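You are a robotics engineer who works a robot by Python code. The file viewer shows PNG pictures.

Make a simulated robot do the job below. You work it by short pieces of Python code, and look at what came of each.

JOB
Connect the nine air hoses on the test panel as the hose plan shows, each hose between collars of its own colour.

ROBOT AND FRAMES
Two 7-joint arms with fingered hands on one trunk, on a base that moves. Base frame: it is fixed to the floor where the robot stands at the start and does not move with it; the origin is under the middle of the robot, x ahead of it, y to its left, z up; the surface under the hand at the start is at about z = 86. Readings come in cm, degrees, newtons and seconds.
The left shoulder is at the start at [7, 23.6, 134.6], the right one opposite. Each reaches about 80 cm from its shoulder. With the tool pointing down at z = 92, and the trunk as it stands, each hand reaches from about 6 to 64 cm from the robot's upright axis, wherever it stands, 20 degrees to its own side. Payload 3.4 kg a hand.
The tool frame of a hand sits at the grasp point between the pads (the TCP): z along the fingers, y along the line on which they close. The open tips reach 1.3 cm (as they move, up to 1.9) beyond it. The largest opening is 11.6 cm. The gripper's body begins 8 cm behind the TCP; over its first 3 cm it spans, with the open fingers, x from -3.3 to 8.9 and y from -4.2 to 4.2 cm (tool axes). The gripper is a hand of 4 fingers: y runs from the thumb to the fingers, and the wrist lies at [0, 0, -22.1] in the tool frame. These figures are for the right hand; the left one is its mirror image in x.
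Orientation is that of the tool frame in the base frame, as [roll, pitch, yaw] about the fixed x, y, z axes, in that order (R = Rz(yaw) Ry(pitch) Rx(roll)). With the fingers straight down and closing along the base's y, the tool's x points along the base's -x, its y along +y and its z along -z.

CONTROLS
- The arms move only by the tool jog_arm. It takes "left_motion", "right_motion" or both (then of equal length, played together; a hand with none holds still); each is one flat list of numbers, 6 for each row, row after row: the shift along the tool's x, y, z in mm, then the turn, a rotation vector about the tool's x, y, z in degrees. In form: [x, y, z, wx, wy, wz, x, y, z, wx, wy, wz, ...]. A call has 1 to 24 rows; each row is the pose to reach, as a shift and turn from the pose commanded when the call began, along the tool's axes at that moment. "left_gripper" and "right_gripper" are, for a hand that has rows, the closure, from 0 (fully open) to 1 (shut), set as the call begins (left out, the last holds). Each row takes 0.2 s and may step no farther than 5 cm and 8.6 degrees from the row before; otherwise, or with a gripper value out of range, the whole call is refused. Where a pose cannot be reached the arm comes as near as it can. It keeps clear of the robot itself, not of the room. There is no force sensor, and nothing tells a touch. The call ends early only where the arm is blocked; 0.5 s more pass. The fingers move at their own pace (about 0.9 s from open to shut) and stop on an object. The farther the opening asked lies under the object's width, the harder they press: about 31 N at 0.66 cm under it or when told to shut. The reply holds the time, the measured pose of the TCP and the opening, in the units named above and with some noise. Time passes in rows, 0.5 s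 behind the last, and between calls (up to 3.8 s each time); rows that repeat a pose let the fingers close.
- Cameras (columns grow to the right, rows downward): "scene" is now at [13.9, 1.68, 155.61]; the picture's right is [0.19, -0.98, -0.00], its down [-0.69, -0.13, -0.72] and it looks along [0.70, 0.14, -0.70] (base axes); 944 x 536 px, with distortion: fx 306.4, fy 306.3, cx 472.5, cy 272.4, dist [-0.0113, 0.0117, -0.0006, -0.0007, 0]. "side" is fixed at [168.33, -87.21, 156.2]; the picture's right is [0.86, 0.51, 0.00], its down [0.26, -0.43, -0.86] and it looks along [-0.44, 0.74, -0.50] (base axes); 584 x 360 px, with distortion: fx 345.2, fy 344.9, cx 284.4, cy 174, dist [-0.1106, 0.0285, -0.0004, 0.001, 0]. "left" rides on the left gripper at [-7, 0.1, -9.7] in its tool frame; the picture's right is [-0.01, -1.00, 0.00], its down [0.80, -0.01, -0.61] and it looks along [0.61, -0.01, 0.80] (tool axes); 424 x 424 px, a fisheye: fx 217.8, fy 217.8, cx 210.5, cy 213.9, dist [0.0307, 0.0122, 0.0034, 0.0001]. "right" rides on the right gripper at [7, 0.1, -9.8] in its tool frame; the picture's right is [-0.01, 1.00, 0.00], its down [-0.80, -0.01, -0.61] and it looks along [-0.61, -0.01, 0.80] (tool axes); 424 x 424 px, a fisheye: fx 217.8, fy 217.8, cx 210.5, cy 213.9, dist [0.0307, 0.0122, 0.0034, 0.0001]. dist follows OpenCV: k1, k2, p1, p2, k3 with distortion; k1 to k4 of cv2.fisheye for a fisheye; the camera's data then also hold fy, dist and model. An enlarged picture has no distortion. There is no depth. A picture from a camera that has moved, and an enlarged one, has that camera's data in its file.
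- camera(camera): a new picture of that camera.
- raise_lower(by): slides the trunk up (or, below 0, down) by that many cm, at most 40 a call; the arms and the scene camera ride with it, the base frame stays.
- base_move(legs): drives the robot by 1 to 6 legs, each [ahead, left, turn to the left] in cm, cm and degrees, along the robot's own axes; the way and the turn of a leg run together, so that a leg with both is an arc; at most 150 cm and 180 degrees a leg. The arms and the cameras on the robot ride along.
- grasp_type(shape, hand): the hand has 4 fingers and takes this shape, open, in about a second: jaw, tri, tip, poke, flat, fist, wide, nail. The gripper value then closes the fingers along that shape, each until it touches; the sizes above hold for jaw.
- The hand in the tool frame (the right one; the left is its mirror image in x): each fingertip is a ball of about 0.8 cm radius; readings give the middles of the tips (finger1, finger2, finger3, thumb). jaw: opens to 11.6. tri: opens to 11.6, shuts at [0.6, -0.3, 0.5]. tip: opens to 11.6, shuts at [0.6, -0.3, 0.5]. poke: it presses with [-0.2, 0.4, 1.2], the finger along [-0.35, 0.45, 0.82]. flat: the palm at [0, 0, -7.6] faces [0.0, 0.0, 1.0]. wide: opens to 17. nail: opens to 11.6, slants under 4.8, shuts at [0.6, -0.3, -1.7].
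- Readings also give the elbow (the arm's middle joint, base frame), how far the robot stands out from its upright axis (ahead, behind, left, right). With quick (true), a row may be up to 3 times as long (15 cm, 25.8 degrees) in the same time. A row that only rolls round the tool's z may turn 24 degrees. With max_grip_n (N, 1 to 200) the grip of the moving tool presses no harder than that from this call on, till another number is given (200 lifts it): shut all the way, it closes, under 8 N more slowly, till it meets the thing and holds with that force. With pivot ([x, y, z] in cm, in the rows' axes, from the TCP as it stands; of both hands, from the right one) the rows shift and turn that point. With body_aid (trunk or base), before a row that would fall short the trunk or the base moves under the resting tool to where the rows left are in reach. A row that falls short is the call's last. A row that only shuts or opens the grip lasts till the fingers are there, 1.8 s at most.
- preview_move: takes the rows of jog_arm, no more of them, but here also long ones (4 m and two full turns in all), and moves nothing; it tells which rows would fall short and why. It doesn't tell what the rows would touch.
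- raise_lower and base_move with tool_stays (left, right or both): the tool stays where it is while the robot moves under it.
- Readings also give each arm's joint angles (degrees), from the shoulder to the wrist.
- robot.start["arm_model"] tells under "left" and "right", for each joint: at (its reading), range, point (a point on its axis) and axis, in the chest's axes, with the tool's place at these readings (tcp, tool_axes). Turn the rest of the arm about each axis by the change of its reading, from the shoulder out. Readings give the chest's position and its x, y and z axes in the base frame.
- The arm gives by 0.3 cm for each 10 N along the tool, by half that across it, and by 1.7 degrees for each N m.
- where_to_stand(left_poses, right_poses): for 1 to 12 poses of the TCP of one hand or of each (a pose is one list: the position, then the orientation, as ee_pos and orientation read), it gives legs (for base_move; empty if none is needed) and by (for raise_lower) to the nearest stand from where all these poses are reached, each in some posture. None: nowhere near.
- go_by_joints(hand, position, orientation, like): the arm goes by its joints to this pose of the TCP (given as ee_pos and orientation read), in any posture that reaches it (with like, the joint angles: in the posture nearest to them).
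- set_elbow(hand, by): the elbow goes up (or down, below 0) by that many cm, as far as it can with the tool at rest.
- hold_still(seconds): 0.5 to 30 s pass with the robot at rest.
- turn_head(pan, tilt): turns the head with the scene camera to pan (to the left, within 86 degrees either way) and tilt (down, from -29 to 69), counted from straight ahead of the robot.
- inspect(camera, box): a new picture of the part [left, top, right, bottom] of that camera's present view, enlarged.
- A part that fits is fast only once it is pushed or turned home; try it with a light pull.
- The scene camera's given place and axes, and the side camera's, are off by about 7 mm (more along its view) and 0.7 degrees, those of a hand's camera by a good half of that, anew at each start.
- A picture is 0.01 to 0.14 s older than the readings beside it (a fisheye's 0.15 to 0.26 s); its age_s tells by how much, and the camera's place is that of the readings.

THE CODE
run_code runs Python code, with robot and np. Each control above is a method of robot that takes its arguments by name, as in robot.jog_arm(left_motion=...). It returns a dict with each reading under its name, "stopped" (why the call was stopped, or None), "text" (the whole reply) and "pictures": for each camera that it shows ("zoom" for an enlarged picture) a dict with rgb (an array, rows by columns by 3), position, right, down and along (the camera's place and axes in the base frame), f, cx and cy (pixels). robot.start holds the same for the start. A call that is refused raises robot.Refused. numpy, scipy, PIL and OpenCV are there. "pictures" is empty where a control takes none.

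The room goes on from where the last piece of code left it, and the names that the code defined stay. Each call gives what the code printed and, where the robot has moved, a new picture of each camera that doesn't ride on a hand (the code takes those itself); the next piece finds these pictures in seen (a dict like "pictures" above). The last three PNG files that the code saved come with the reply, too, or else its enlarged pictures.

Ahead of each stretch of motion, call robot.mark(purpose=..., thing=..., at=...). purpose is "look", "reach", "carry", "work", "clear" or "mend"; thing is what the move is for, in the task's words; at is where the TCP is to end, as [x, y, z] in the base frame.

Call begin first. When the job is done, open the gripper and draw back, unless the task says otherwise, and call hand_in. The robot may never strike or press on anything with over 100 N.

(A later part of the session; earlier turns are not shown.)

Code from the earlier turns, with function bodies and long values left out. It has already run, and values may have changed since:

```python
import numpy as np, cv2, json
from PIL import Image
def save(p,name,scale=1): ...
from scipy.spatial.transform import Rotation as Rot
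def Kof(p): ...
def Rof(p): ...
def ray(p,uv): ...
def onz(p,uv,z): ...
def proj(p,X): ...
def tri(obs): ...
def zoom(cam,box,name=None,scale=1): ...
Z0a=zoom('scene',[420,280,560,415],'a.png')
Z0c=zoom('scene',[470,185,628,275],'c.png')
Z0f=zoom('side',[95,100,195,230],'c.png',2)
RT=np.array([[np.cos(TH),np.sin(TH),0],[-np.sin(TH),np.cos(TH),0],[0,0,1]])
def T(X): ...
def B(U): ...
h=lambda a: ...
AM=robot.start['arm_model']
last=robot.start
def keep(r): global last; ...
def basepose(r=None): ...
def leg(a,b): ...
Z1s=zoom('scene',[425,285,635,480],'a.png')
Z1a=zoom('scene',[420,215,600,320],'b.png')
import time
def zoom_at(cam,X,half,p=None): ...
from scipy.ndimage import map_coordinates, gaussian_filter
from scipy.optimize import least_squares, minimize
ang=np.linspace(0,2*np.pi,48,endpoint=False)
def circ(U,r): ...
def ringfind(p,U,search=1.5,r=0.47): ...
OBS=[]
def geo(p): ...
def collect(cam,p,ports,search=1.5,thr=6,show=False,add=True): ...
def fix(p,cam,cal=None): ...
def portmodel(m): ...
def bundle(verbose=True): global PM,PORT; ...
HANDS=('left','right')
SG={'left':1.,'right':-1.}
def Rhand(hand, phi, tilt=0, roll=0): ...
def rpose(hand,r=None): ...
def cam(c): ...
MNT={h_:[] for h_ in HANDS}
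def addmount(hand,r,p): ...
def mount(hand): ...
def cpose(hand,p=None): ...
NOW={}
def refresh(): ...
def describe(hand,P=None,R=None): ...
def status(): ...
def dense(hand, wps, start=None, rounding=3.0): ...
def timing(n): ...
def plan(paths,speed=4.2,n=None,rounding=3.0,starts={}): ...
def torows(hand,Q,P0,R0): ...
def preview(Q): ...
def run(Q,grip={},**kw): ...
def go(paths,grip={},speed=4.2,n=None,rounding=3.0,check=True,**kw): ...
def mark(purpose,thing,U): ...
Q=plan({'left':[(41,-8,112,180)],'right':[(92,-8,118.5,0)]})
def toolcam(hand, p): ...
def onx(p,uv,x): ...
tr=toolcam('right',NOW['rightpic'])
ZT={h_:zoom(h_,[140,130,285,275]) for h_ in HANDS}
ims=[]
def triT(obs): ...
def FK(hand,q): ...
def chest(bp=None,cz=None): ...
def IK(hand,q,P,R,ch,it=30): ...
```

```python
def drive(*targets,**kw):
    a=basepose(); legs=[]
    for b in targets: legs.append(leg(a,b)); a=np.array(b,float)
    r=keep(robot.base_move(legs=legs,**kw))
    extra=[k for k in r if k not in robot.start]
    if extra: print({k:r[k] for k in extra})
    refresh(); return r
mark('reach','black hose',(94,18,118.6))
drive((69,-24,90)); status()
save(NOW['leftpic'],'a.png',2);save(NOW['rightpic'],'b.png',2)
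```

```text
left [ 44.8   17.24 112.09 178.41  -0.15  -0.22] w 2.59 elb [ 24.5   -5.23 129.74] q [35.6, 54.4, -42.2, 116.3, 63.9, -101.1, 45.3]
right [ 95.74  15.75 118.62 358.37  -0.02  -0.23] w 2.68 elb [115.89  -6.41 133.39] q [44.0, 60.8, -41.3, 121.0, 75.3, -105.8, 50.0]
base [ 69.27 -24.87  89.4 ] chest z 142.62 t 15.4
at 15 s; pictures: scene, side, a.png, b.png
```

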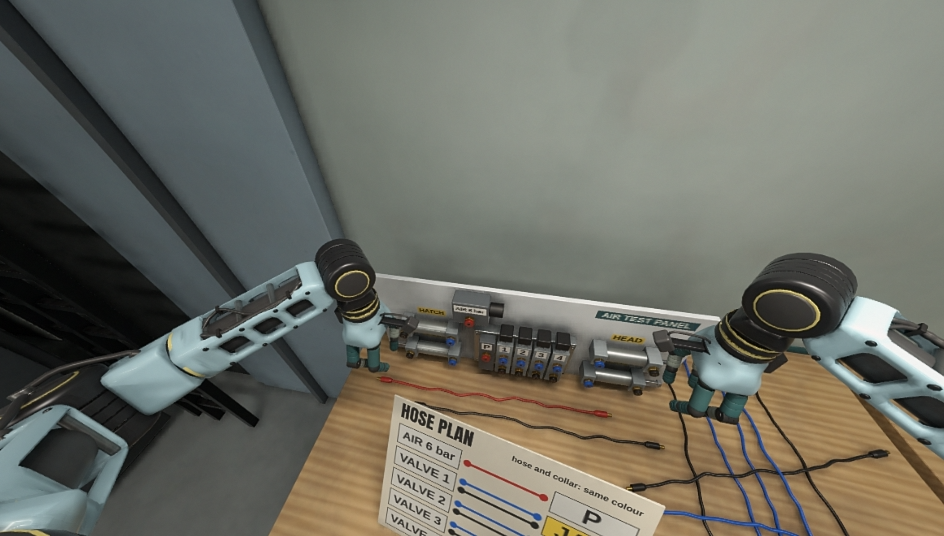

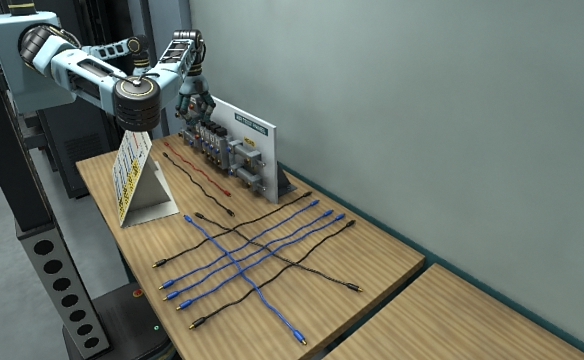

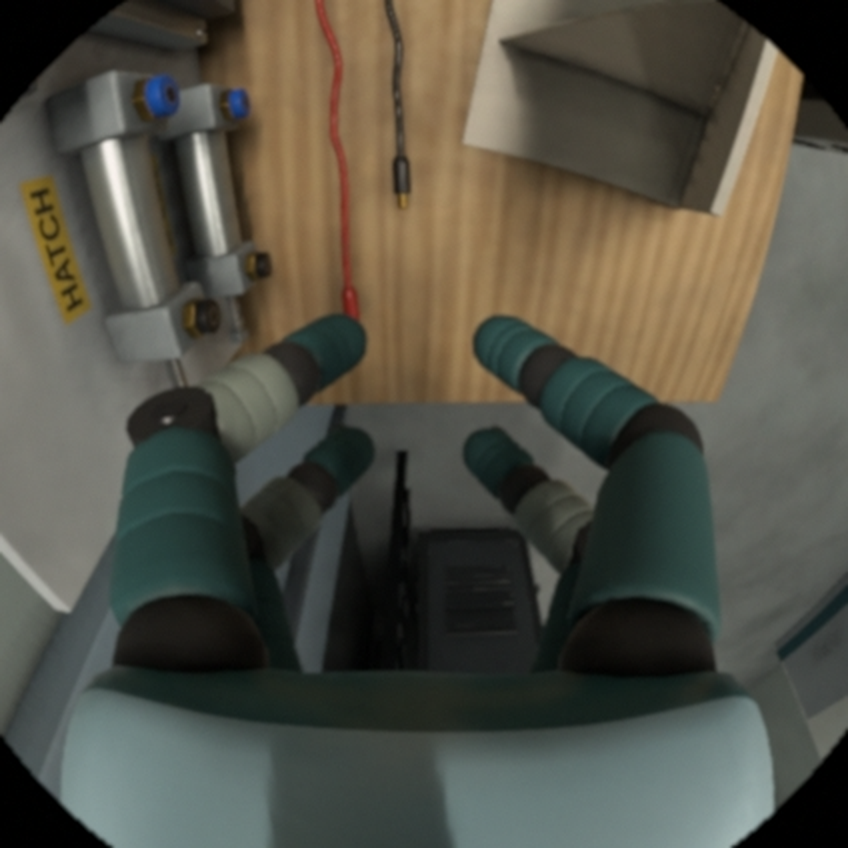

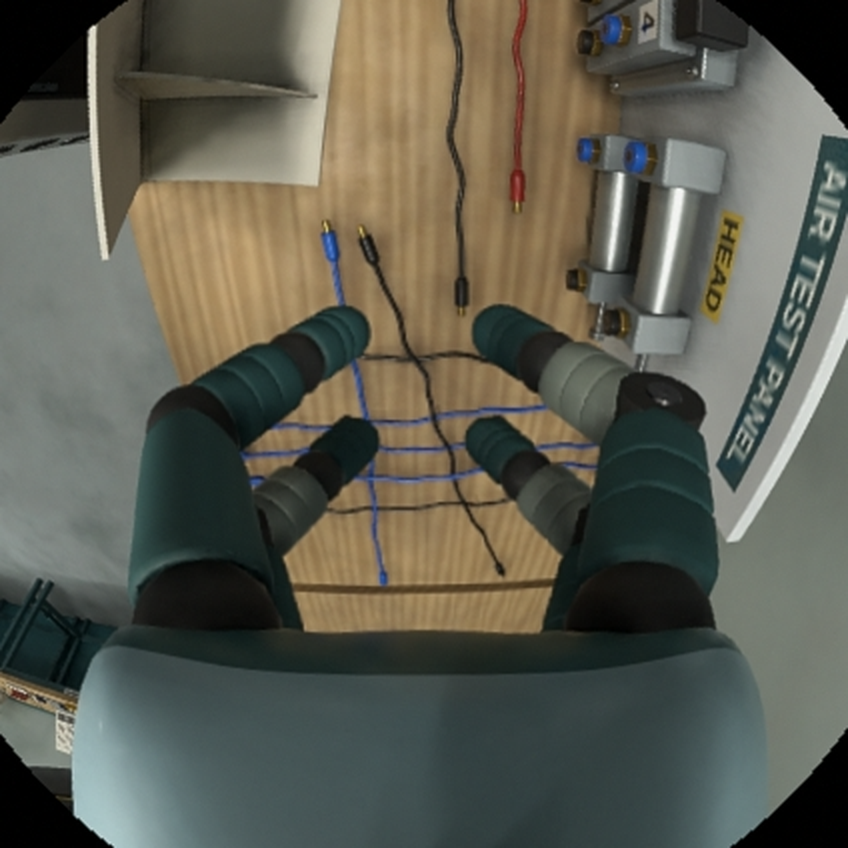

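```python
def zoomU(c,U,half=None,p=None):
    p=p or cam(c); H,W=p['rgb'].shape[:2]; half=half or H/12
    uv=proj(fix(p,c),B(U)); hx=half*W/H
    x0=np.clip(uv[0]-hx,0,W-2*hx); y0=np.clip(uv[1]-half,0,H-2*half)
    return zoom(c,[round(x0),round(y0),round(x0+2*hx),round(y0+2*half)])
def observe(c,p,keys=None,search=0.6,thr=8,add=True):
    q=fix(p,c); out={}
    for k in (keys or PORT):
        if k in PLUGGED: continue
        if (B(PORT[k])-q['position'])@q['along']<1: continue
        r=ringfind(q,PORT[k],search)
        if r and r[1]>thr:
            d=np.linalg.norm(B(PORT[k])-q['position']); out[k]=(np.round((r[0]-proj(q,B(PORT[k])))*d/q['f'],2).tolist(),round(float(r[1])))
            if add: OBS.append((c,geo(p),k,r[0]))
    return out
PLUGGED=set()
S2=seen['scene']
for u in (52,72,95): print(observe('scene',zoomU('scene',[u,28,98],p=S2)))
zl=zoomU('left',[48.5,18.6,86.8]); zr=zoomU('right',[104.5,19.3,86.8]); zs=zoomU('scene',[104.5,19.3,86.8]); zd=zoomU('side',[104.5,19.3,86.8])
def crop(p,c,U,rad,size=500):
    q=fix(p,c); uv=proj(q,B(U)); sc=q['f']/((B(U)-q['position'])@q['along']); k=size/(2*rad*sc)
    M=np.array([[k,0,size/2-k*uv[0]],[0,k,size/2-k*uv[1]]]); o=dict(p)
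    o['rgb']=cv2.warpAffine(p['rgb'],M,(size,size),flags=cv2.INTER_CUBIC); o['f']=p['f']*k; o['cx']=k*p['cx']+M[0,2]; o['cy']=k*p['cy']+M[1,2]
    return o
cs=[crop(zl,'left',[48.5,18.6,86.8],3.2)]+[crop(z,c,[104.5,19.3,86.8],3.2) for z,c in ((zr,'right'),(zs,'scene'),(zd,'side'))]
Image.fromarray(np.vstack([np.hstack([c['rgb'] for c in cs[:2]]),np.hstack([c['rgb'] for c in cs[2:]])])).save('a.png')
```

```text
{'P': ([0.05, -0.03], 28), '1b': ([0.05, -0.03], 28), '1k': ([0.05, -0.03], 26), 'HATCHb': ([0.06, -0.03], 29), 'HATCHk': ([0.07, -0.04], 26), 'BOLTb': ([0.06, -0.03], 25), 'BOLTk': ([0.07, -0.04], 22), 'AIR': ([0.06, -0.03], 30)}
{'P': ([0.04, -0.04], 27), '1b': ([0.03, -0.04], 28), '1k': ([0.03, -0.04], 23), '2b': ([0.02, -0.04], 29), '2k': ([0.02, -0.04], 25), '3b': ([0.02, -0.05], 29), '3k': ([0.02, -0.05], 25), '4b': ([0.01, -0.05], 27), '4k': ([0.01, -0.05], 25), 'HATCHb': ([0.04, -0.03], 29), 'BOLTb': ([0.05, -0.04], 26), 'JAWb': ([-0.01, -0.04], 26), 'AIR': ([0.05, -0.03], 29)}
{'4b': ([0.01, -0.05], 29), '4k': ([0.02, -0.04], 24), 'HEADb': ([-0.01, -0.05], 29), 'HEADk': ([-0.02, -0.05], 28), 'JAWb': ([0.0, -0.03], 26), 'JAWk': ([-0.01, -0.03], 26)}
at 15 s; pictures: a.png
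```

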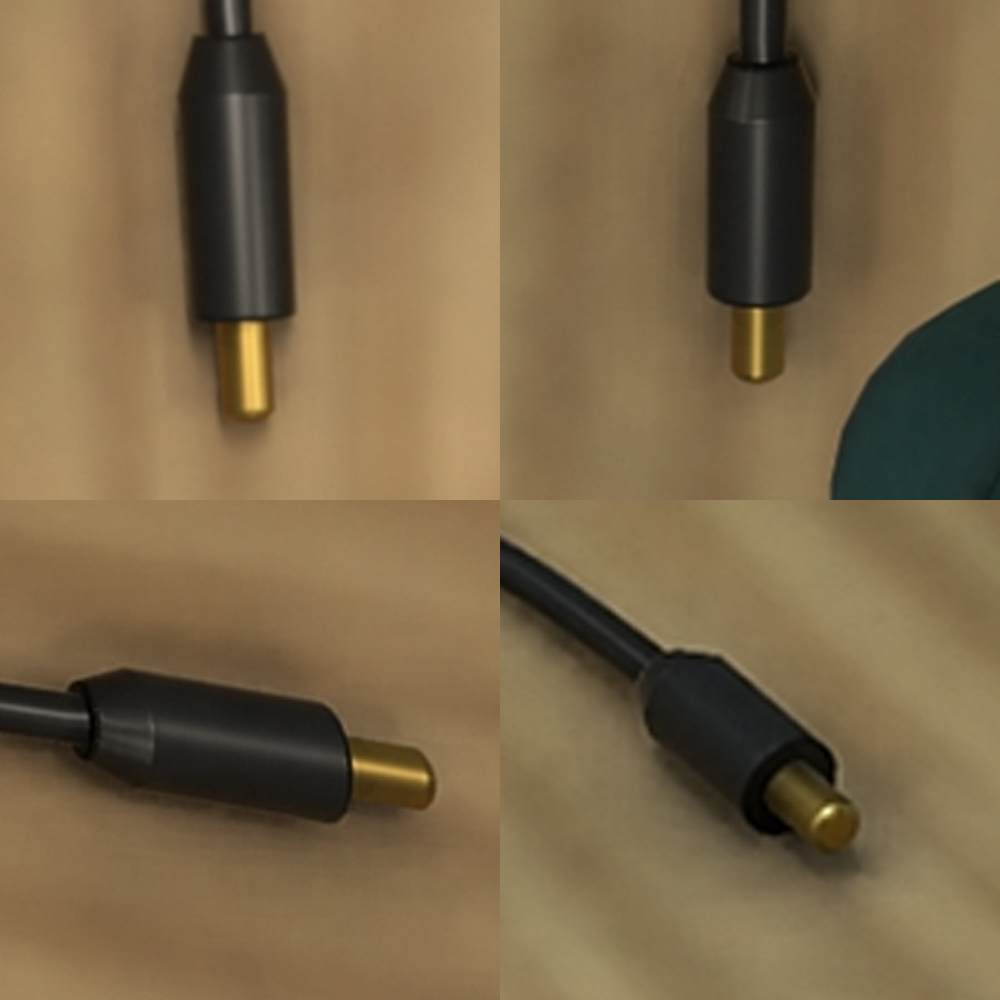

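```python
e=bundle()
from scipy.spatial import ConvexHull
DIM=dict(rb=.35,Lb=1.3,R=.69,L=2.75,Lt=3.45,rt=.45)
def axis_of(phi,tilt):
    p,t=np.radians([phi,tilt]); return np.array([np.cos(p)*np.cos(t),np.sin(p)*np.cos(t),np.sin(t)])
a36=np.linspace(0,2*np.pi,36,endpoint=False)
def pin(q):
    R=Rof(q)@RT.T; o=T(q['position']); f,cx,cy=q['f'],q['cx'],q['cy']
    def F(U):
        c=(U-o)@R.T; return np.c_[f*c[:,0]/c[:,2]+cx,f*c[:,1]/c[:,2]+cy]
    return F
def resample(H,n):
    H=np.r_[H,H[:1]]; L=np.r_[0,np.cumsum(np.linalg.norm(np.diff(H,axis=0),axis=1))]; s=np.linspace(0,L[-1],n,endpoint=False)
    f=lambda s:np.c_[np.interp(s%L[-1],L,H[:,0]),np.interp(s%L[-1],L,H[:,1])]
    t=f(s+L[-1]/n*.5)-f(s-L[-1]/n*.5); t/=np.linalg.norm(t,axis=1,keepdims=True)
    return f(s),np.c_[t[:,1],-t[:,0]]
def outline(F,x,D=None):
    D=D or DIM; a=axis_of(x[3],x[4]); e1=np.cross(a,[0,0,1.]); e1/=np.linalg.norm(e1); e2=np.cross(a,e1)
    C=np.outer(np.cos(a36),e1)+np.outer(np.sin(a36),e2)
    ring=lambda s,r:x[:3]+s*a+r*C
    body=F(np.r_[ring(0,D['R']-.04),ring(-.04,D['R']),ring(-D['L'],D['R']),ring(-D['Lt'],D['rt'])])
    brass=F(np.r_[ring(0,D['rb']),ring(D['Lb']-.16,D['rb']),ring(D['Lb']-.05,D['rb']-.045),ring(D['Lb'],D['rb']-.16)])
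    hb,hs=ConvexHull(body),ConvexHull(brass)
    pb,nb=resample(body[hb.vertices],90); ps,ns=resample(brass[hs.vertices],60)
    sc=np.sqrt(hb.volume/5)
    wb=np.ones(len(pb)); ws=np.clip(((ps@hb.equations[:,:2].T+hb.equations[:,2]).max(1))/(.08*sc),0,1)
    return np.r_[pb,ps],np.r_[nb,ns],np.r_[wb,ws]
def fitplug(views,x0,free=(0,1,3),rad=3.3,sigmas=(.16,.07,.025),occl=None,prior=None,D=None,show='a.png',fitdim=False):
    # x: shoulder (u,v,z), phi, tilt
    x=np.array(x0,float); mid=x[:3]-1.0*axis_of(x[3],x[4]); size=400; sc=size/(2*rad)
    V=[crop(p,c,mid,rad,size) for c,p in views]; Fs=[pin(fix(v,c)) for v,(c,p) in zip(V,views)]
    masks=[np.ones((size,size),np.float32) for v in V]
    if occl is not None:
        for m,F,v,(c,p) in zip(masks,Fs,V,views):
            q=fix(v,c)
            for X,r in occl:
                d=(B(X)-q['position'])@q['along']
                if d>1: cv2.circle(m,tuple(int(t) for t in F(np.array([X]))[0]),int(r*q['f']/d),0,-1)
        masks=[gaussian_filter(m,2) for m in masks]
    unit=np.array([1,1,1,25,25.]); free=list(free); D=dict(D or DIM); dk=list(D) if fitdim else []
    for sg in sigmas:
        G=[]
        for v in V:
            im=np.sqrt(v['rgb'].astype(float)+4)*16
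            G.append([np.stack([gaussian_filter(im[...,k],sg*sc,order=o) for k in range(3)],-1)*sg*sc for o in ((0,1),(1,0))])
        def cost(d):
            y=x.copy(); y[free]+=d[:len(free)]*unit[free]; DD=dict(D)
            for i,k in enumerate(dk): DD[k]+=d[len(free)+i]
            s=0
            for F,(gx,gy),m in zip(Fs,G,masks):
                P,N,w=outline(F,y,DD); co=[P[:,1],P[:,0]]
                g=np.sqrt(sum((map_coordinates(gx[...,k],co,order=1)*N[:,0]+map_coordinates(gy[...,k],co,order=1)*N[:,1])**2 for k in range(3)))
                s+=(w*map_coordinates(m,co,order=1)*g/(g+25)).sum()/100
            if prior is not None: s-=0.01*(((y-prior[0])/prior[1])**2).sum()
            return -s
        n=len(free)+len(dk); st=sg*1.5
        r=minimize(cost,np.zeros(n),method='Nelder-Mead',options=dict(xatol=2e-3,fatol=1e-4,maxfev=1500,initial_simplex=np.r_[np.zeros((1,n)),np.eye(n)*st]))
        x[free]+=r.x[:len(free)]*unit[free]
        for i,k in enumerate(dk): D[k]+=r.x[len(free)+i]
    ims=[]
    for v,F in zip(V,Fs):
        im=v['rgb'].copy(); P,N,w=outline(F,x,D)
        for p_,w_ in zip(P,w):
            if w_>.3: cv2.circle(im,(int(round(p_[0])),int(round(p_[1]))),1,(0,255,0),-1)
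        ims.append(im)
    if fitdim: print(D)
    FIT.append(np.hstack(ims))
    return x,round(-r.fun/len(views),2)
FIT=[]
def showfit(name='a.png'):
    W=max(i.shape[1] for i in FIT); Image.fromarray(np.vstack([np.pad(i,((0,0),(0,W-i.shape[1]),(0,0))) for i in FIT])).save(name); FIT.clear()
t=time.time()
x,s=fitplug([('scene',zs),('side',zd),('scene',Z0c)],[105.4,19.3,86.8,0,0],free=(0,1,2,3,4));print(x,s)
x,s=fitplug([('scene',zs),('side',zd),('scene',Z0c)],x,free=(0,1,2,3,4),sigmas=(.03,.02),fitdim=True);print(x,s)
zd2=zoomU('side',[48.5,18.6,86.8])
xl,s=fitplug([('scene',Z0a),('side',zd2)],[47.6,18.6,86.8,180,0],free=(0,1,2,3,4));print(xl,s)
print(time.time()-t);showfit()
```

```text
PM [ 72.41  27.68   0.2    4.21  97.68  92.67  17.04  28.56   0.61 101.39  91.86 -12.52   1.   109.52]
{'scene': array([ 0.45, -0.59,  0.28, -0.06, -0.13, -0.33]), 'side': array([-0.14,  0.46, -0.4 ,  0.06,  0.38,  0.06]), 'left': array([0., 0., 0., 0., 0., 0.]), 'right': array([0., 0., 0., 0., 0., 0.])}
scene 79 median 0.008 max 0.022
side 35 median 0.014 max 0.025
[105.57  19.25  86.52   0.51   0.47] 0.44
{'rb': np.float64(0.3509105960220505), 'Lb': np.float64(1.171775862484406), 'R': np.float64(0.6704712953433342), 'L': np.float64(2.8964570576983535), 'Lt': np.float64(3.3414982383956775), 'rt': np.float64(0.5474004789372228)}
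[105.59  19.25  86.54   0.14   1.26] 0.46
[ 47.96  18.59  86.68 181.1    2.28] 0.41
6.319760084152222
at 15 s; pictures: a.png
```

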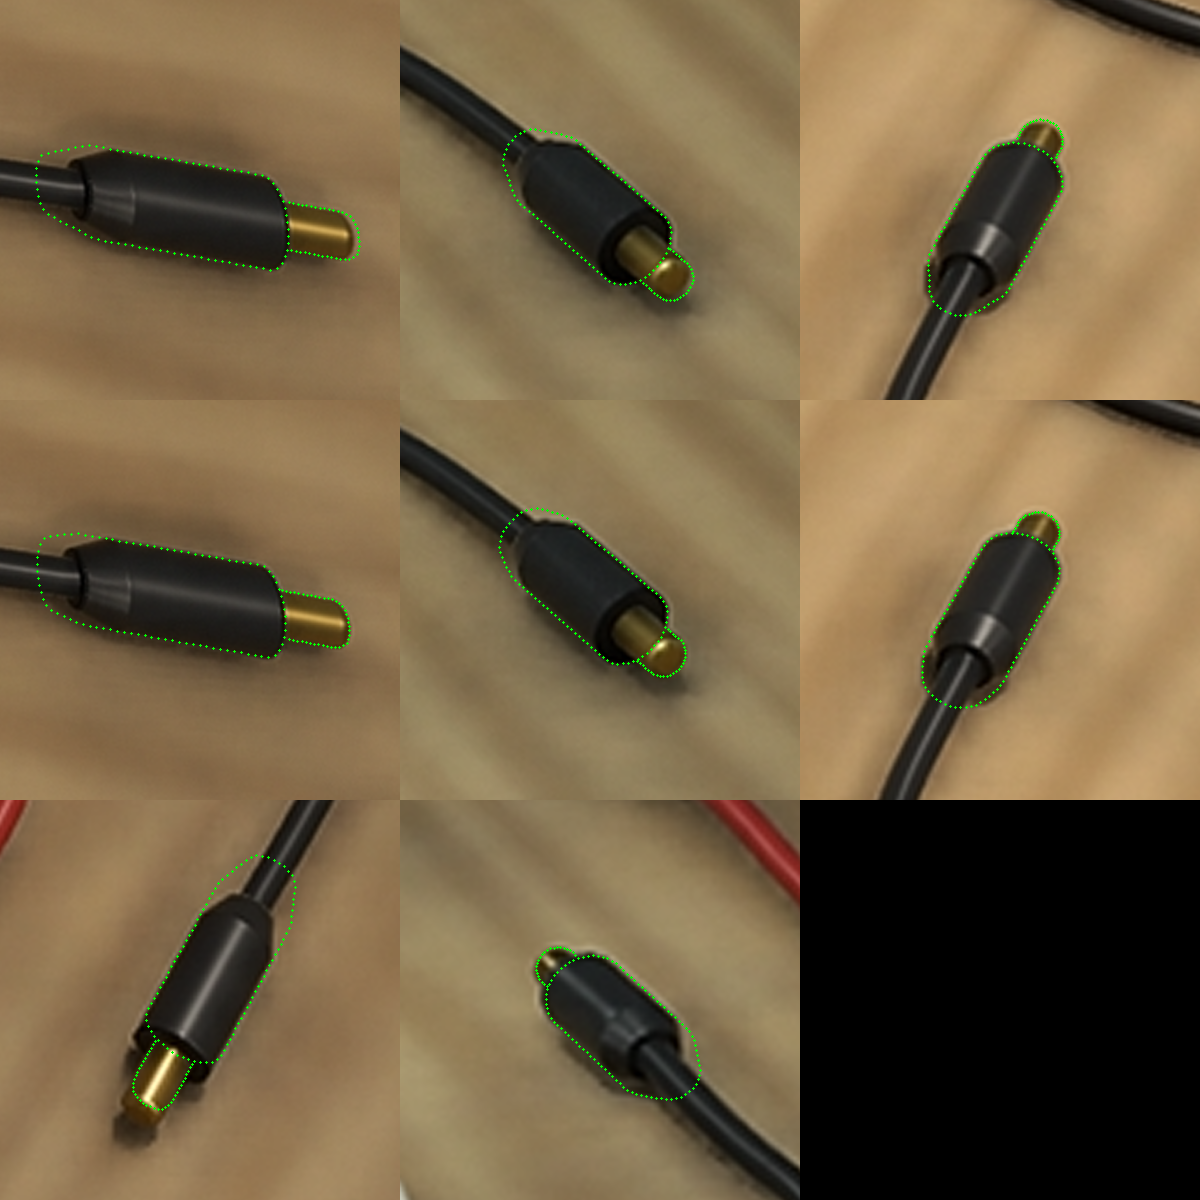

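```python
DIM=dict(rb=.34,Lb=1.2,R=.66,L=2.3,Lt=2.9,rt=.42)
xr,s=fitplug([('scene',zs),('side',zd),('scene',Z0c)],x,free=(0,1,2,3,4),sigmas=(.05,.02),fitdim=True);print(xr,s)
xl,s=fitplug([('scene',Z0a),('side',zd2)],[47.6,18.6,86.7,180,0],free=(0,1,2,3,4),sigmas=(.07,.03,.02),fitdim=True);print(xl,s)
print(fitplug([('left',zl)],xl)); print(fitplug([('right',zr)],xr))
showfit()
```

```text
{'rb': np.float64(0.35289830414995066), 'Lb': np.float64(1.1826837609949379), 'R': np.float64(0.6707619476348666), 'L': np.float64(2.425449347956369), 'Lt': np.float64(2.9964124545069555), 'rt': np.float64(0.4392885831907896)}
[105.58  19.25  86.54   0.41   0.21] 0.52
{'rb': np.float64(0.3582627596020877), 'Lb': np.float64(1.226258144032194), 'R': np.float64(0.6674166384907447), 'L': np.float64(2.422684123668386), 'Lt': np.float64(2.943316616261135), 'rt': np.float64(0.4532048370634966)}
[ 47.59  18.62  86.56 180.47  -0.65] 0.52
(array([ 47.83,  18.79,  86.56, 178.89,  -0.65]), np.float64(0.52))
(array([105.13,  19.44,  86.54,   0.54,   0.21]), np.float64(0.56))
at 15 s; pictures: a.png
```

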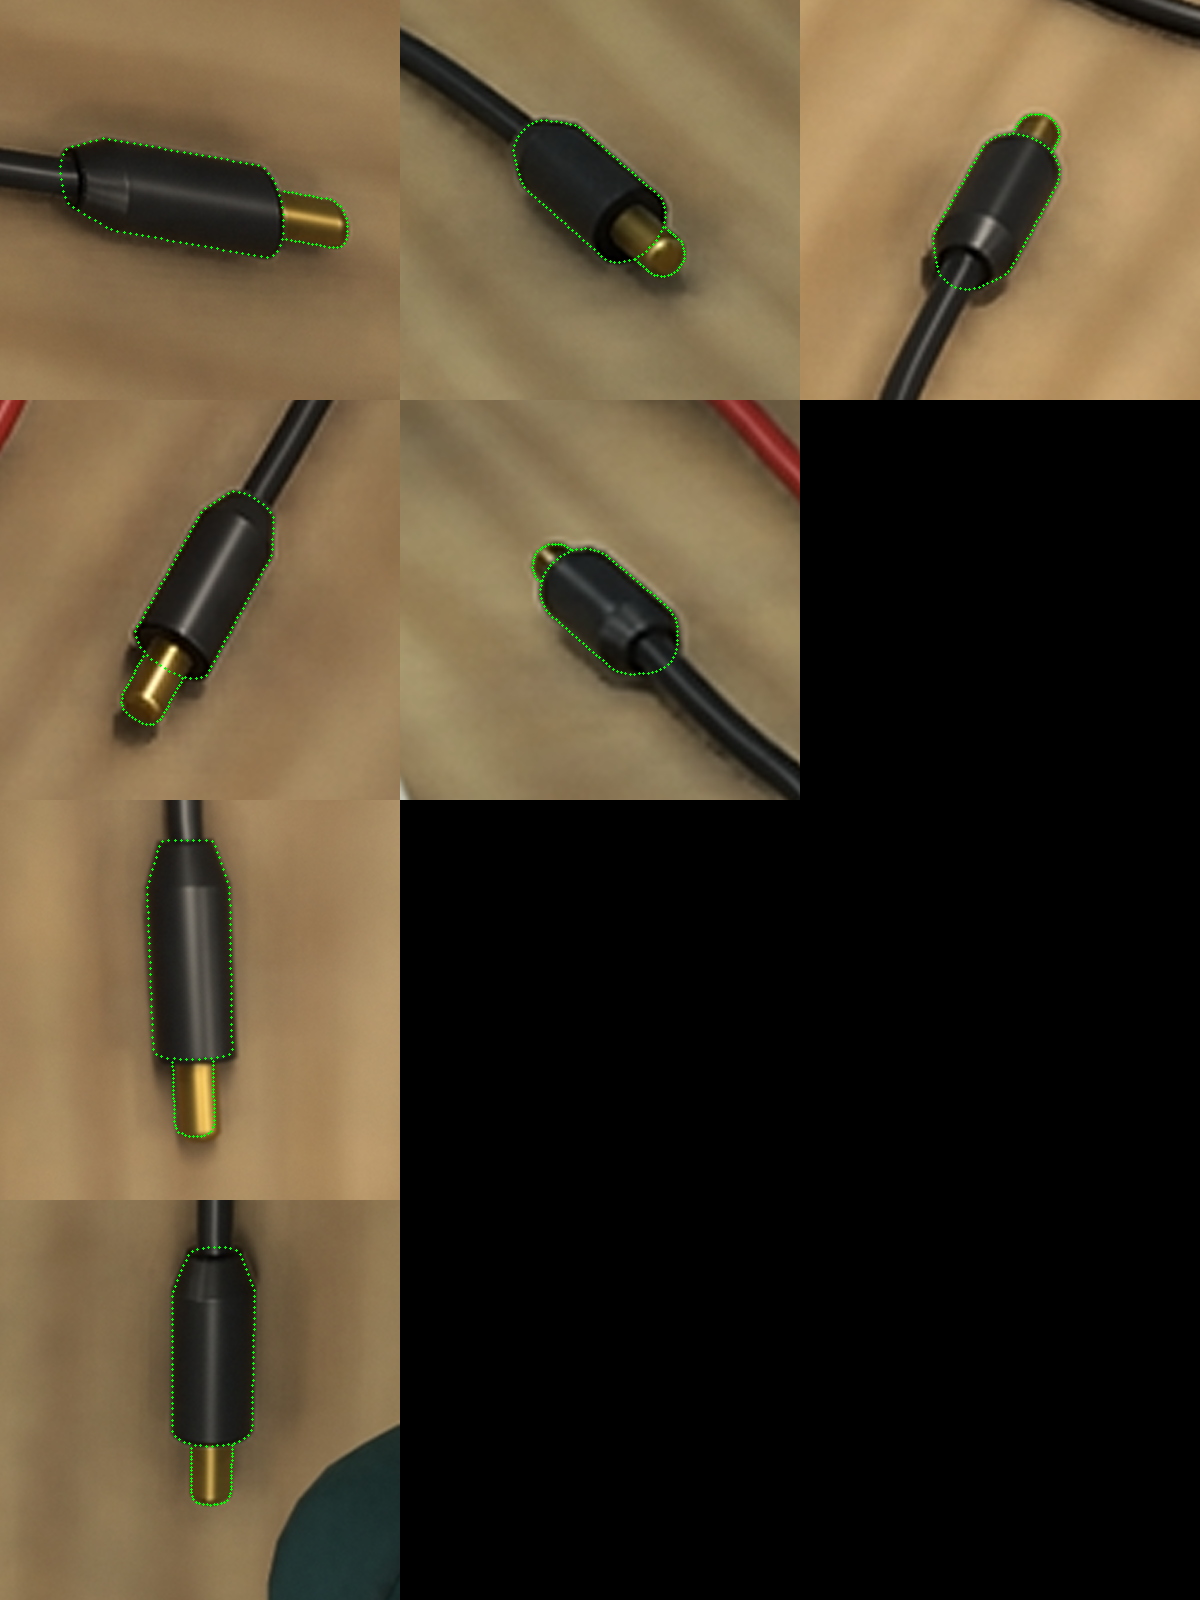

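```python
DIM=dict(rb=.35,Lb=1.2,R=.67,L=2.4,Lt=2.98,rt=.44)
def quad(a,b,c,d,n,m):
    s,t=np.meshgrid(np.linspace(0,1,n),np.linspace(0,1,m)); s=s.ravel()[:,None];t=t.ravel()[:,None]
    a,b,c,d=map(np.array,(a,b,c,d)); return (a*(1-s)+b*s)*(1-t)+(d*(1-s)+c*s)*t
SIGN=np.r_[quad((50.6,10.1,112.4),(91.8,2.1,112.4),(89.06,-12.8,86.4),(47.9,-4.8,86.4),42,30),
 quad((58.4,6.2,108),(58.4,6.2,108),(59.4,11.4,86.3),(56.1,-6,86.3),12,20),quad((83,1.4,108),(83,1.4,108),(84,6.6,86.3),(80.7,-10.8,86.3),12,20)]
def boxpts(u0,u1,v0,v1,z0,z1,st=.7):
    g=np.array(np.meshgrid(*[np.linspace(a,b,max(2,int((b-a)/st)+1)) for a,b in ((u0,u1),(v0,v1),(z0,z1))])).reshape(3,-1).T
    return g[(g[:,1]==v0)|(g[:,0]==u0)|(g[:,0]==u1)|(g[:,2]==z1)]
def obstacles(skip=()):
    o={'sign':SIGN,'plate':boxpts(35.3,109.5,34.5,35.9,86,115,1.2),'valves':boxpts(62,82.8,29.2,34,90,103,1),'solen':boxpts(66.5,82.5,29.6,33,103,106.5,1),'airbox':boxpts(56,64,30.2,34,107,114.5,1),'foot':boxpts(98,108,36,46,86,100,1.5)}
    cy=[]
    for k,P in PORT.items():
        if k not in skip:
            L=2.5 if k in PLUGGED else 0
            pts=[P+[np.cos(a)*r,v,np.sin(a)*r] for a in ang[::6] for v,r in ([(0,1.),(.8,1.15)]+([(-.8,.67),(-1.6,.67),(-2.4,.67),(-3,.44)] if L else []))]
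            o[k]=np.array(pts)
        if len(k)>3: cy.append(boxpts(P[0]-2,P[0]+2,P[1]+1.6,34,P[2]-2.2,P[2]+2.2,1))
    o['caps']=np.vstack(cy); return o
def segd(P,a,b):
    d=b-a; t=np.clip((P-a)@d/max(d@d,1e-9),0,1); return np.linalg.norm(P-a-t[:,None]*d,axis=1)
def handcaps(hand,P,R,w):
    yt=w/2+.8; base=np.array([3.,-7.3]); dv=np.array([yt,.5])-base; d=np.linalg.norm(dv); e=dv/d; a=(5.2**2-4.4**2+d*d)/(2*d); kn=base+a*e+np.sqrt(max(5.2**2-a*a,0))*np.array([e[1],-e[0]])
    C=[]; W=lambda x,y,z:P+R@np.array([x,y,z])
    for sx in (1.9,-1.9):
        for sy in (1,-1):
            C+=[('tip',W(sx,sy*yt,.5),W(sx,sy*kn[0],kn[1]),.88),('link',W(sx,sy*kn[0],kn[1]),W(sx,sy*3,-7.3),1.1),('palm',W(sx,sy*2.8,-9),W(sx*.8,sy*1.8,-12),1.4)]
    s=-SG[hand]
    C+=[('flange',W(0,0,-14),W(0,0,-19),3.4),('wrist',W(0,0,-22.1),W(0,0,-22.1),4.9),('cam',W(s*3,0,-11.5),W(s*7.4,0,-10.4),1.6)]
    return C
def armcaps(hand,q,ch):
    c,Rc=ch; pts=FK(hand,q)[2]@Rc.T+c
    return [('fore',pts[5],pts[3],4.2),('elbow',pts[3],pts[3],6.5),('upper',pts[3],pts[1],5)]
def clear(Q,w={},ch=None,skip=(),q0={},top=4):
    ch=ch or chest(); O=obstacles(skip); best={}; qs={h_:np.array(q0.get(h_,last[h_+'_joint angles'])) for h_ in HANDS}
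    n=len(next(iter(Q.values())))
    for i in range(n):
        caps={}
        for h_ in HANDS:
            if h_ in Q:
                x=Q[h_][i]; P,R=x[:3],Rhand(h_,*x[3:]); qs[h_],e=IK(h_,qs[h_],P,R,ch)
                if e>.2: best[(h_,'IK','')]=(-e,i)
            else:
                p,r,_,_=FK(h_,qs[h_]); P,R=ch[1]@p+ch[0],ch[1]@r
            caps[h_]=handcaps(h_,P,R,w.get(h_,last[h_+'_width']))+armcaps(h_,qs[h_],ch)
            if h_ in Q:
                for nm,a,b,r in caps[h_]:
                    for k,pts in O.items():
                        d=segd(pts,a,b).min()-r; key=(h_,nm,k)
                        if d<best.get(key,(99,))[0]: best[key]=(d,i)
        for nm,a,b,r in caps['left']:
            S=a+np.linspace(0,1,8)[:,None]*(b-a)
            for nm2,a2,b2,r2 in caps['right']:
                d=segd(S,a2,b2).min()-r-r2
                if d<best.get(('both','',''),(99,))[0]: best[('both','','')]=(d,i)
    out=sorted(best.items(),key=lambda kv:kv[1][0])
    sel=out[:top]+[o for o in out[top:] if o[0][2]=='sign'][:2]+[o for o in out[top:] if o[0][0]=='both']
    print('; '.join('%s %.1f@%d'%('/'.join(k),v[0],v[1]) for k,v in sel),'| n',n)
    return qs
G=1.8
def grasp_pose(x,z,g=G): return np.r_[x[:2]-(g+1.9)*axis_of(x[3],0)[:2],z,x[3]]
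Q=plan({'left':[grasp_pose(xl,87.2)],'right':[grasp_pose(xr,87.2)]})
qs=clear(Q); print(qs,preview(Q))
for h_ in HANDS: print(armcaps(h_,qs[h_],chest())[1])
```

```text
left/fore/sign 0.2@9; left/link/sign 2.8@1; right/link/JAWk 3.0@8; left/tip/sign 3.1@1; left/wrist/sign 3.5@7; left/palm/sign 3.8@3; both// 32.6@9 | n 10
{'left': array([ 28.53,  28.16, -58.76,  73.41,  41.27, -71.2 ,  39.45]), 'right': array([ 29.18,  41.44, -56.49,  68.27,  53.94, -64.01,  20.91])} every row is in reach
left fingertips at the last pose, as now bent (base frame): [[57.1, 1.2, 86.8], [53.5, 2.5, 86.8], [52.1, -1.5, 86.8], [55.6, -2.8, 86.8]]
right fingertips at the last pose, as now bent (base frame): [[101.1, -14.3, 86.8], [104.7, -15.6, 86.8], [103.3, -19.6, 86.9], [99.7, -18.3, 86.8]]
('elbow', array([ 35.11,  -4.34, 121.16]), array([ 35.11,  -4.34, 121.16]), 6.5)
('elbow', array([109.37,  -6.34, 124.16]), array([109.37,  -6.34, 124.16]), 6.5)
at 15 s; pictures: scene, side
```

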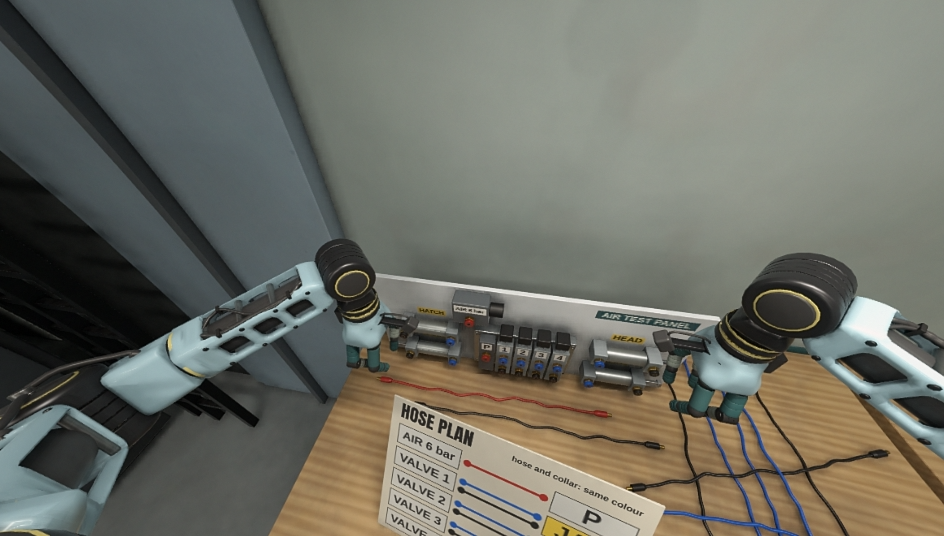

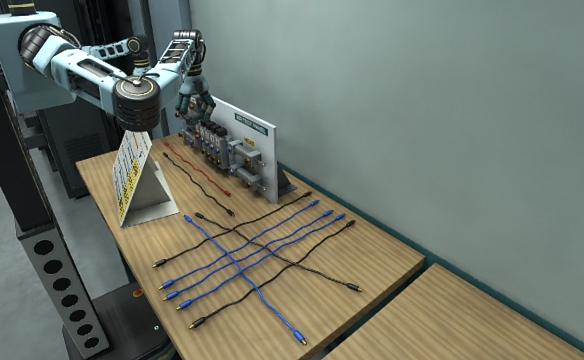

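```python
mark('reach','black hose',grasp_pose(xl,87.2))
go({'left':[grasp_pose(xl,93.2)],'right':[grasp_pose(xr,93.2)]}); status()
Q=plan({'left':[grasp_pose(xl,87.2)],'right':[grasp_pose(xr,87.2)]}); clear(Q)
zl2=zoomU('left',xl[:3]+[1,0,0],45); zr2=zoomU('right',xr[:3]-[1,0,0],45)
fl2=fitplug([('left',zl2)],xl,sigmas=(.25,.12,.05,.02)); fr2=fitplug([('right',zr2)],xr,sigmas=(.25,.12,.05,.02)); print(fl2,fr2); showfit()
zoom('scene',[300,290,480,440],'b.png'); zoom('side',[140,120,270,225],'c.png',1.5)
```

```text
{"left joints allow a turn about the tool's z of": [230.0, -170.0], "right joints allow a turn about the tool's z of": [200.0, -200.0]}
left [ 51.25  18.38  93.36 180.2    0.25  -0.02] w 2.59 elb [ 32.38  -4.84 122.1 ] q [28.8, 34.4, -56.2, 89.1, 42.9, -81.2, 44.0]
right [102.09  19.15  93.25   0.4    0.02   0.02] w 2.69 elb [112.35  -7.91 126.75] q [28.0, 50.2, -52.6, 84.4, 55.5, -72.0, 26.1]
base [ 69.27 -24.87  89.4 ] chest z 142.59 t 17.7
left/fore/sign 0.1@1; right/link/JAWk 2.9@0; right/tip/JAWk 3.1@0; left/wrist/sign 3.6@0; left/link/sign 5.6@1; left/flange/sign 5.7@0; both// 32.6@1 | n 2
(array([ 47.57,  18.73,  86.56, 180.4 ,  -0.65]), np.float64(0.44)) (array([105.08,  19.43,  86.54,   0.19,   0.21]), np.float64(0.49))
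at 18 s; pictures: scene, side, a.png, b.png, c.png
```

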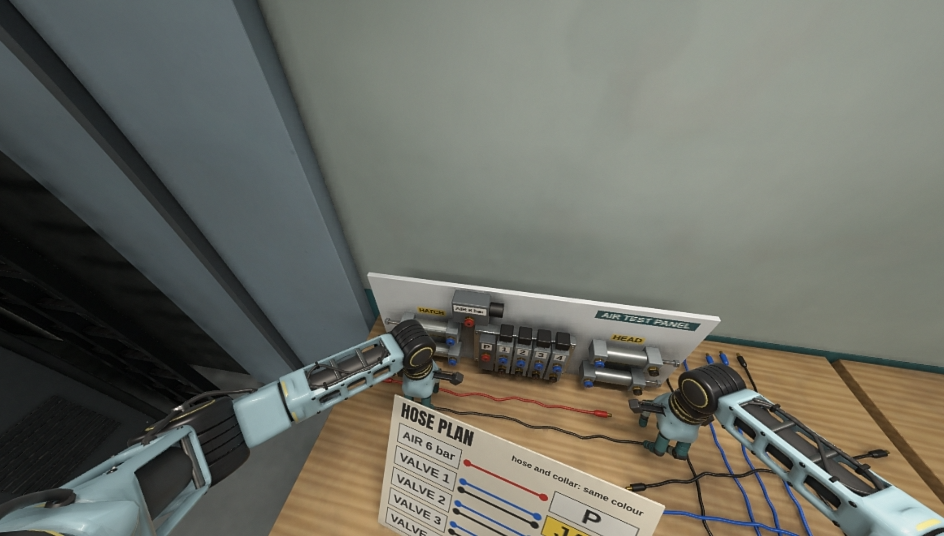

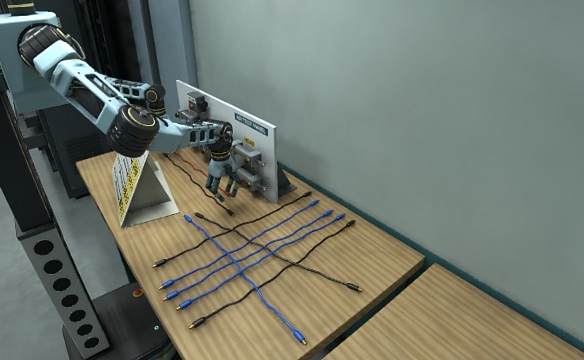

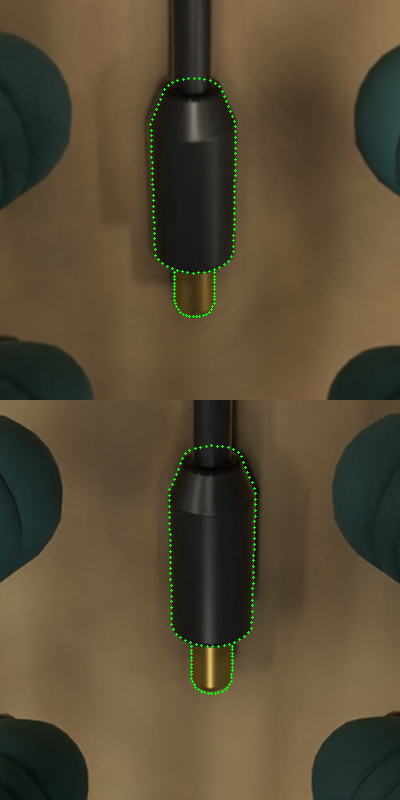

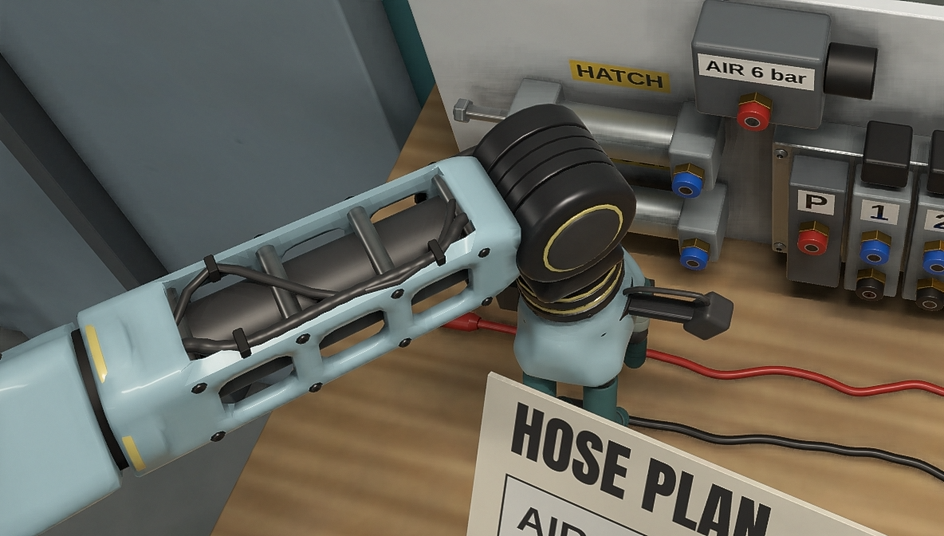

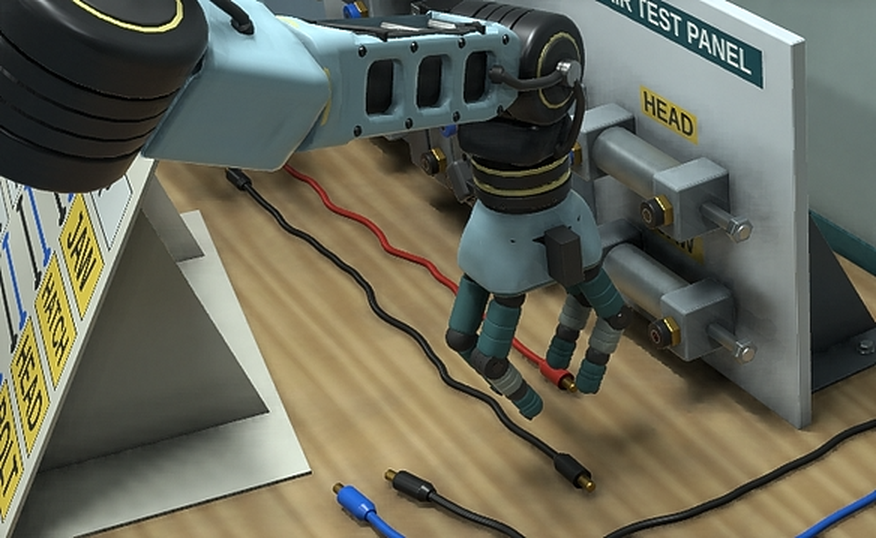

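```python
mark('reach','black hose',grasp_pose(xl,87.2))
keep(robot.set_elbow(hand='left',by=8)); refresh(); status()
Q=plan({'left':[grasp_pose(xl,87.2)],'right':[grasp_pose(xr,87.2)]}); clear(Q)
def tipsT(hand):
    P,R=NOW[hand]; w=last[hand+'_width']/2+.8
    return np.array([P+R@np.array([sx*1.9,sy*w,.5]) for sx in (1,-1) for sy in (1,-1)])
def drawtips(p,c,hand,U,rad,size=700):
    v=crop(p,c,U,rad,size); q=fix(v,c); F=pin(q); im=v['rgb']
    for X in tipsT(hand):
        d=(B(X)-q['position'])@q['along']; cv2.circle(im,tuple(int(round(t)) for t in F(X[None])[0]),int(.8*q['f']/d),(255,60,60),1)
    return v
U=NOW['right'][0]+[0,0,5]
va=drawtips(zoomU('side',U,35),'side','right',U,10,800); vb=drawtips(zoomU('scene',U,50),'scene','right',U,10,800)
Image.fromarray(np.hstack([va['rgb'],vb['rgb']])).save('a.png')
```

```text
left [ 51.26  18.42  93.41 180.23   0.22  -0.13] w 2.59 elb [ 30.43   1.33 130.28] q [57.1, 40.1, -95.7, 89.0, 62.8, -64.0, 57.3]
right [102.01  19.13  93.29   0.4   -0.04   0.09] w 2.69 elb [112.4   -7.93 126.32] q [27.9, 50.2, -52.7, 84.4, 55.4, -71.7, 26.2]
base [ 69.27 -24.87  89.4 ] chest z 142.78 t 19.1
left/fore/sign 1.6@1; right/link/JAWk 2.9@0; right/tip/JAWk 3.1@0; left/wrist/sign 3.6@0; left/link/sign 5.6@1; left/flange/sign 5.7@0; both// 32.6@1 | n 2
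at 19 s; pictures: scene, side, a.png
```

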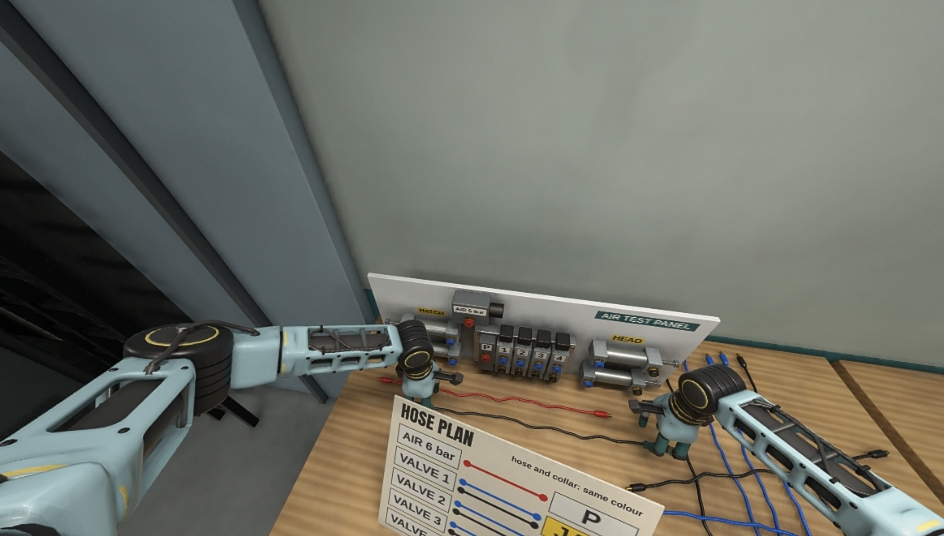

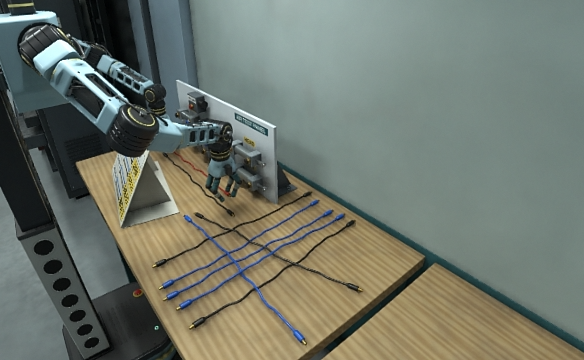

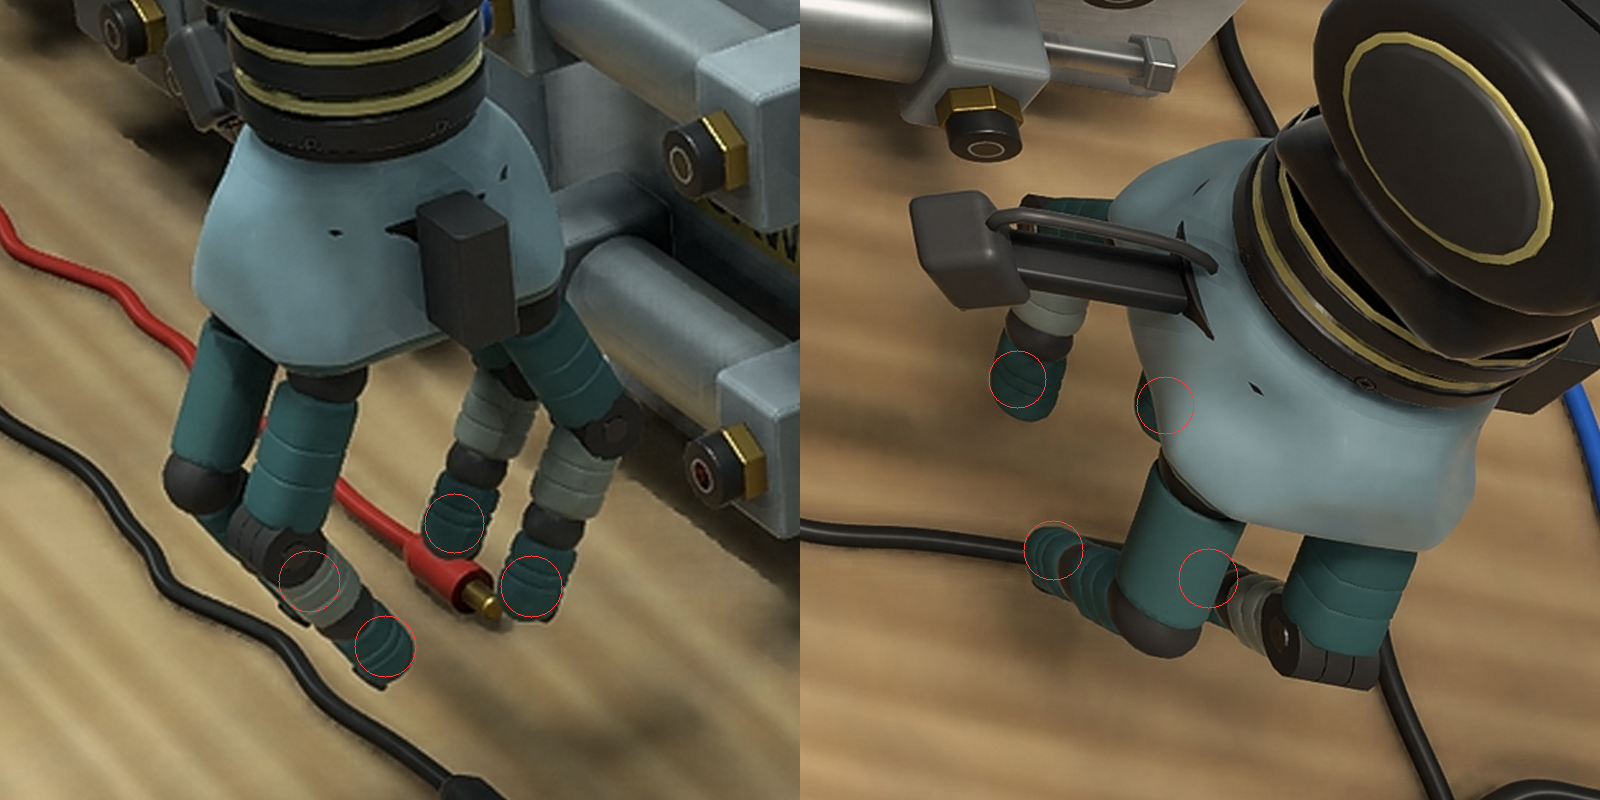

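```python
go({'left':[grasp_pose(xl,87.35)],'right':[grasp_pose(xr,87.35)]},n=4); status()
print(last['left_fingertips'],last['right_fingertips'],last['left_ee_pos'][2],last['right_ee_pos'][2])
U=NOW['right'][0]+[0,0,1]
va=drawtips(zoomU('side',U,30),'side','right',U,5.5,700)
zl3=zoomU('left',xl[:3]+[2,0,0],70); zr3=zoomU('right',xr[:3]-[2,0,0],70)
Image.fromarray(np.hstack([va['rgb'],cv2.resize(zl3['rgb'],(700,700)),cv2.resize(zr3['rgb'],(700,700))])).save('b.png')
fl3=fitplug([('left',zl3)],fl2[0]); fr3=fitplug([('right',zr3)],fr2[0]); print(fl3,fr3); showfit()
```

```text
{"left joints allow a turn about the tool's z of": [230.0, -170.0], "right joints allow a turn about the tool's z of": [200.0, -200.0]}
left [ 51.26  18.57  87.47 180.72  -0.25   0.05] w 2.59 elb [ 33.08   1.14 127.47] q [51.2, 33.7, -95.8, 75.6, 61.8, -56.9, 53.1]
right [101.77  19.22  87.48   0.33  -0.05   0.12] w 2.69 elb [109.85  -6.75 123.87] q [27.3, 42.2, -54.5, 70.6, 52.7, -64.6, 21.5]
base [ 69.27 -24.87  89.4 ] chest z 142.78 t 20.4
[[-1.91, 2.21, 0.48], [1.86, 2.16, 0.51], [1.89, -2.1, 0.48], [-1.89, -2.1, 0.53]] [[1.88, 2.12, 0.47], [-1.92, 2.05, 0.5], [-1.94, -2.1, 0.44], [1.9, -2.12, 0.46]] 87.49 87.41
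(array([ 47.48,  18.79,  86.56, 180.76,  -0.65]), np.float64(0.36)) (array([104.92,  19.33,  86.54,   0.07,   0.21]), np.float64(0.47))
at 20 s; pictures: scene, side, a.png
```

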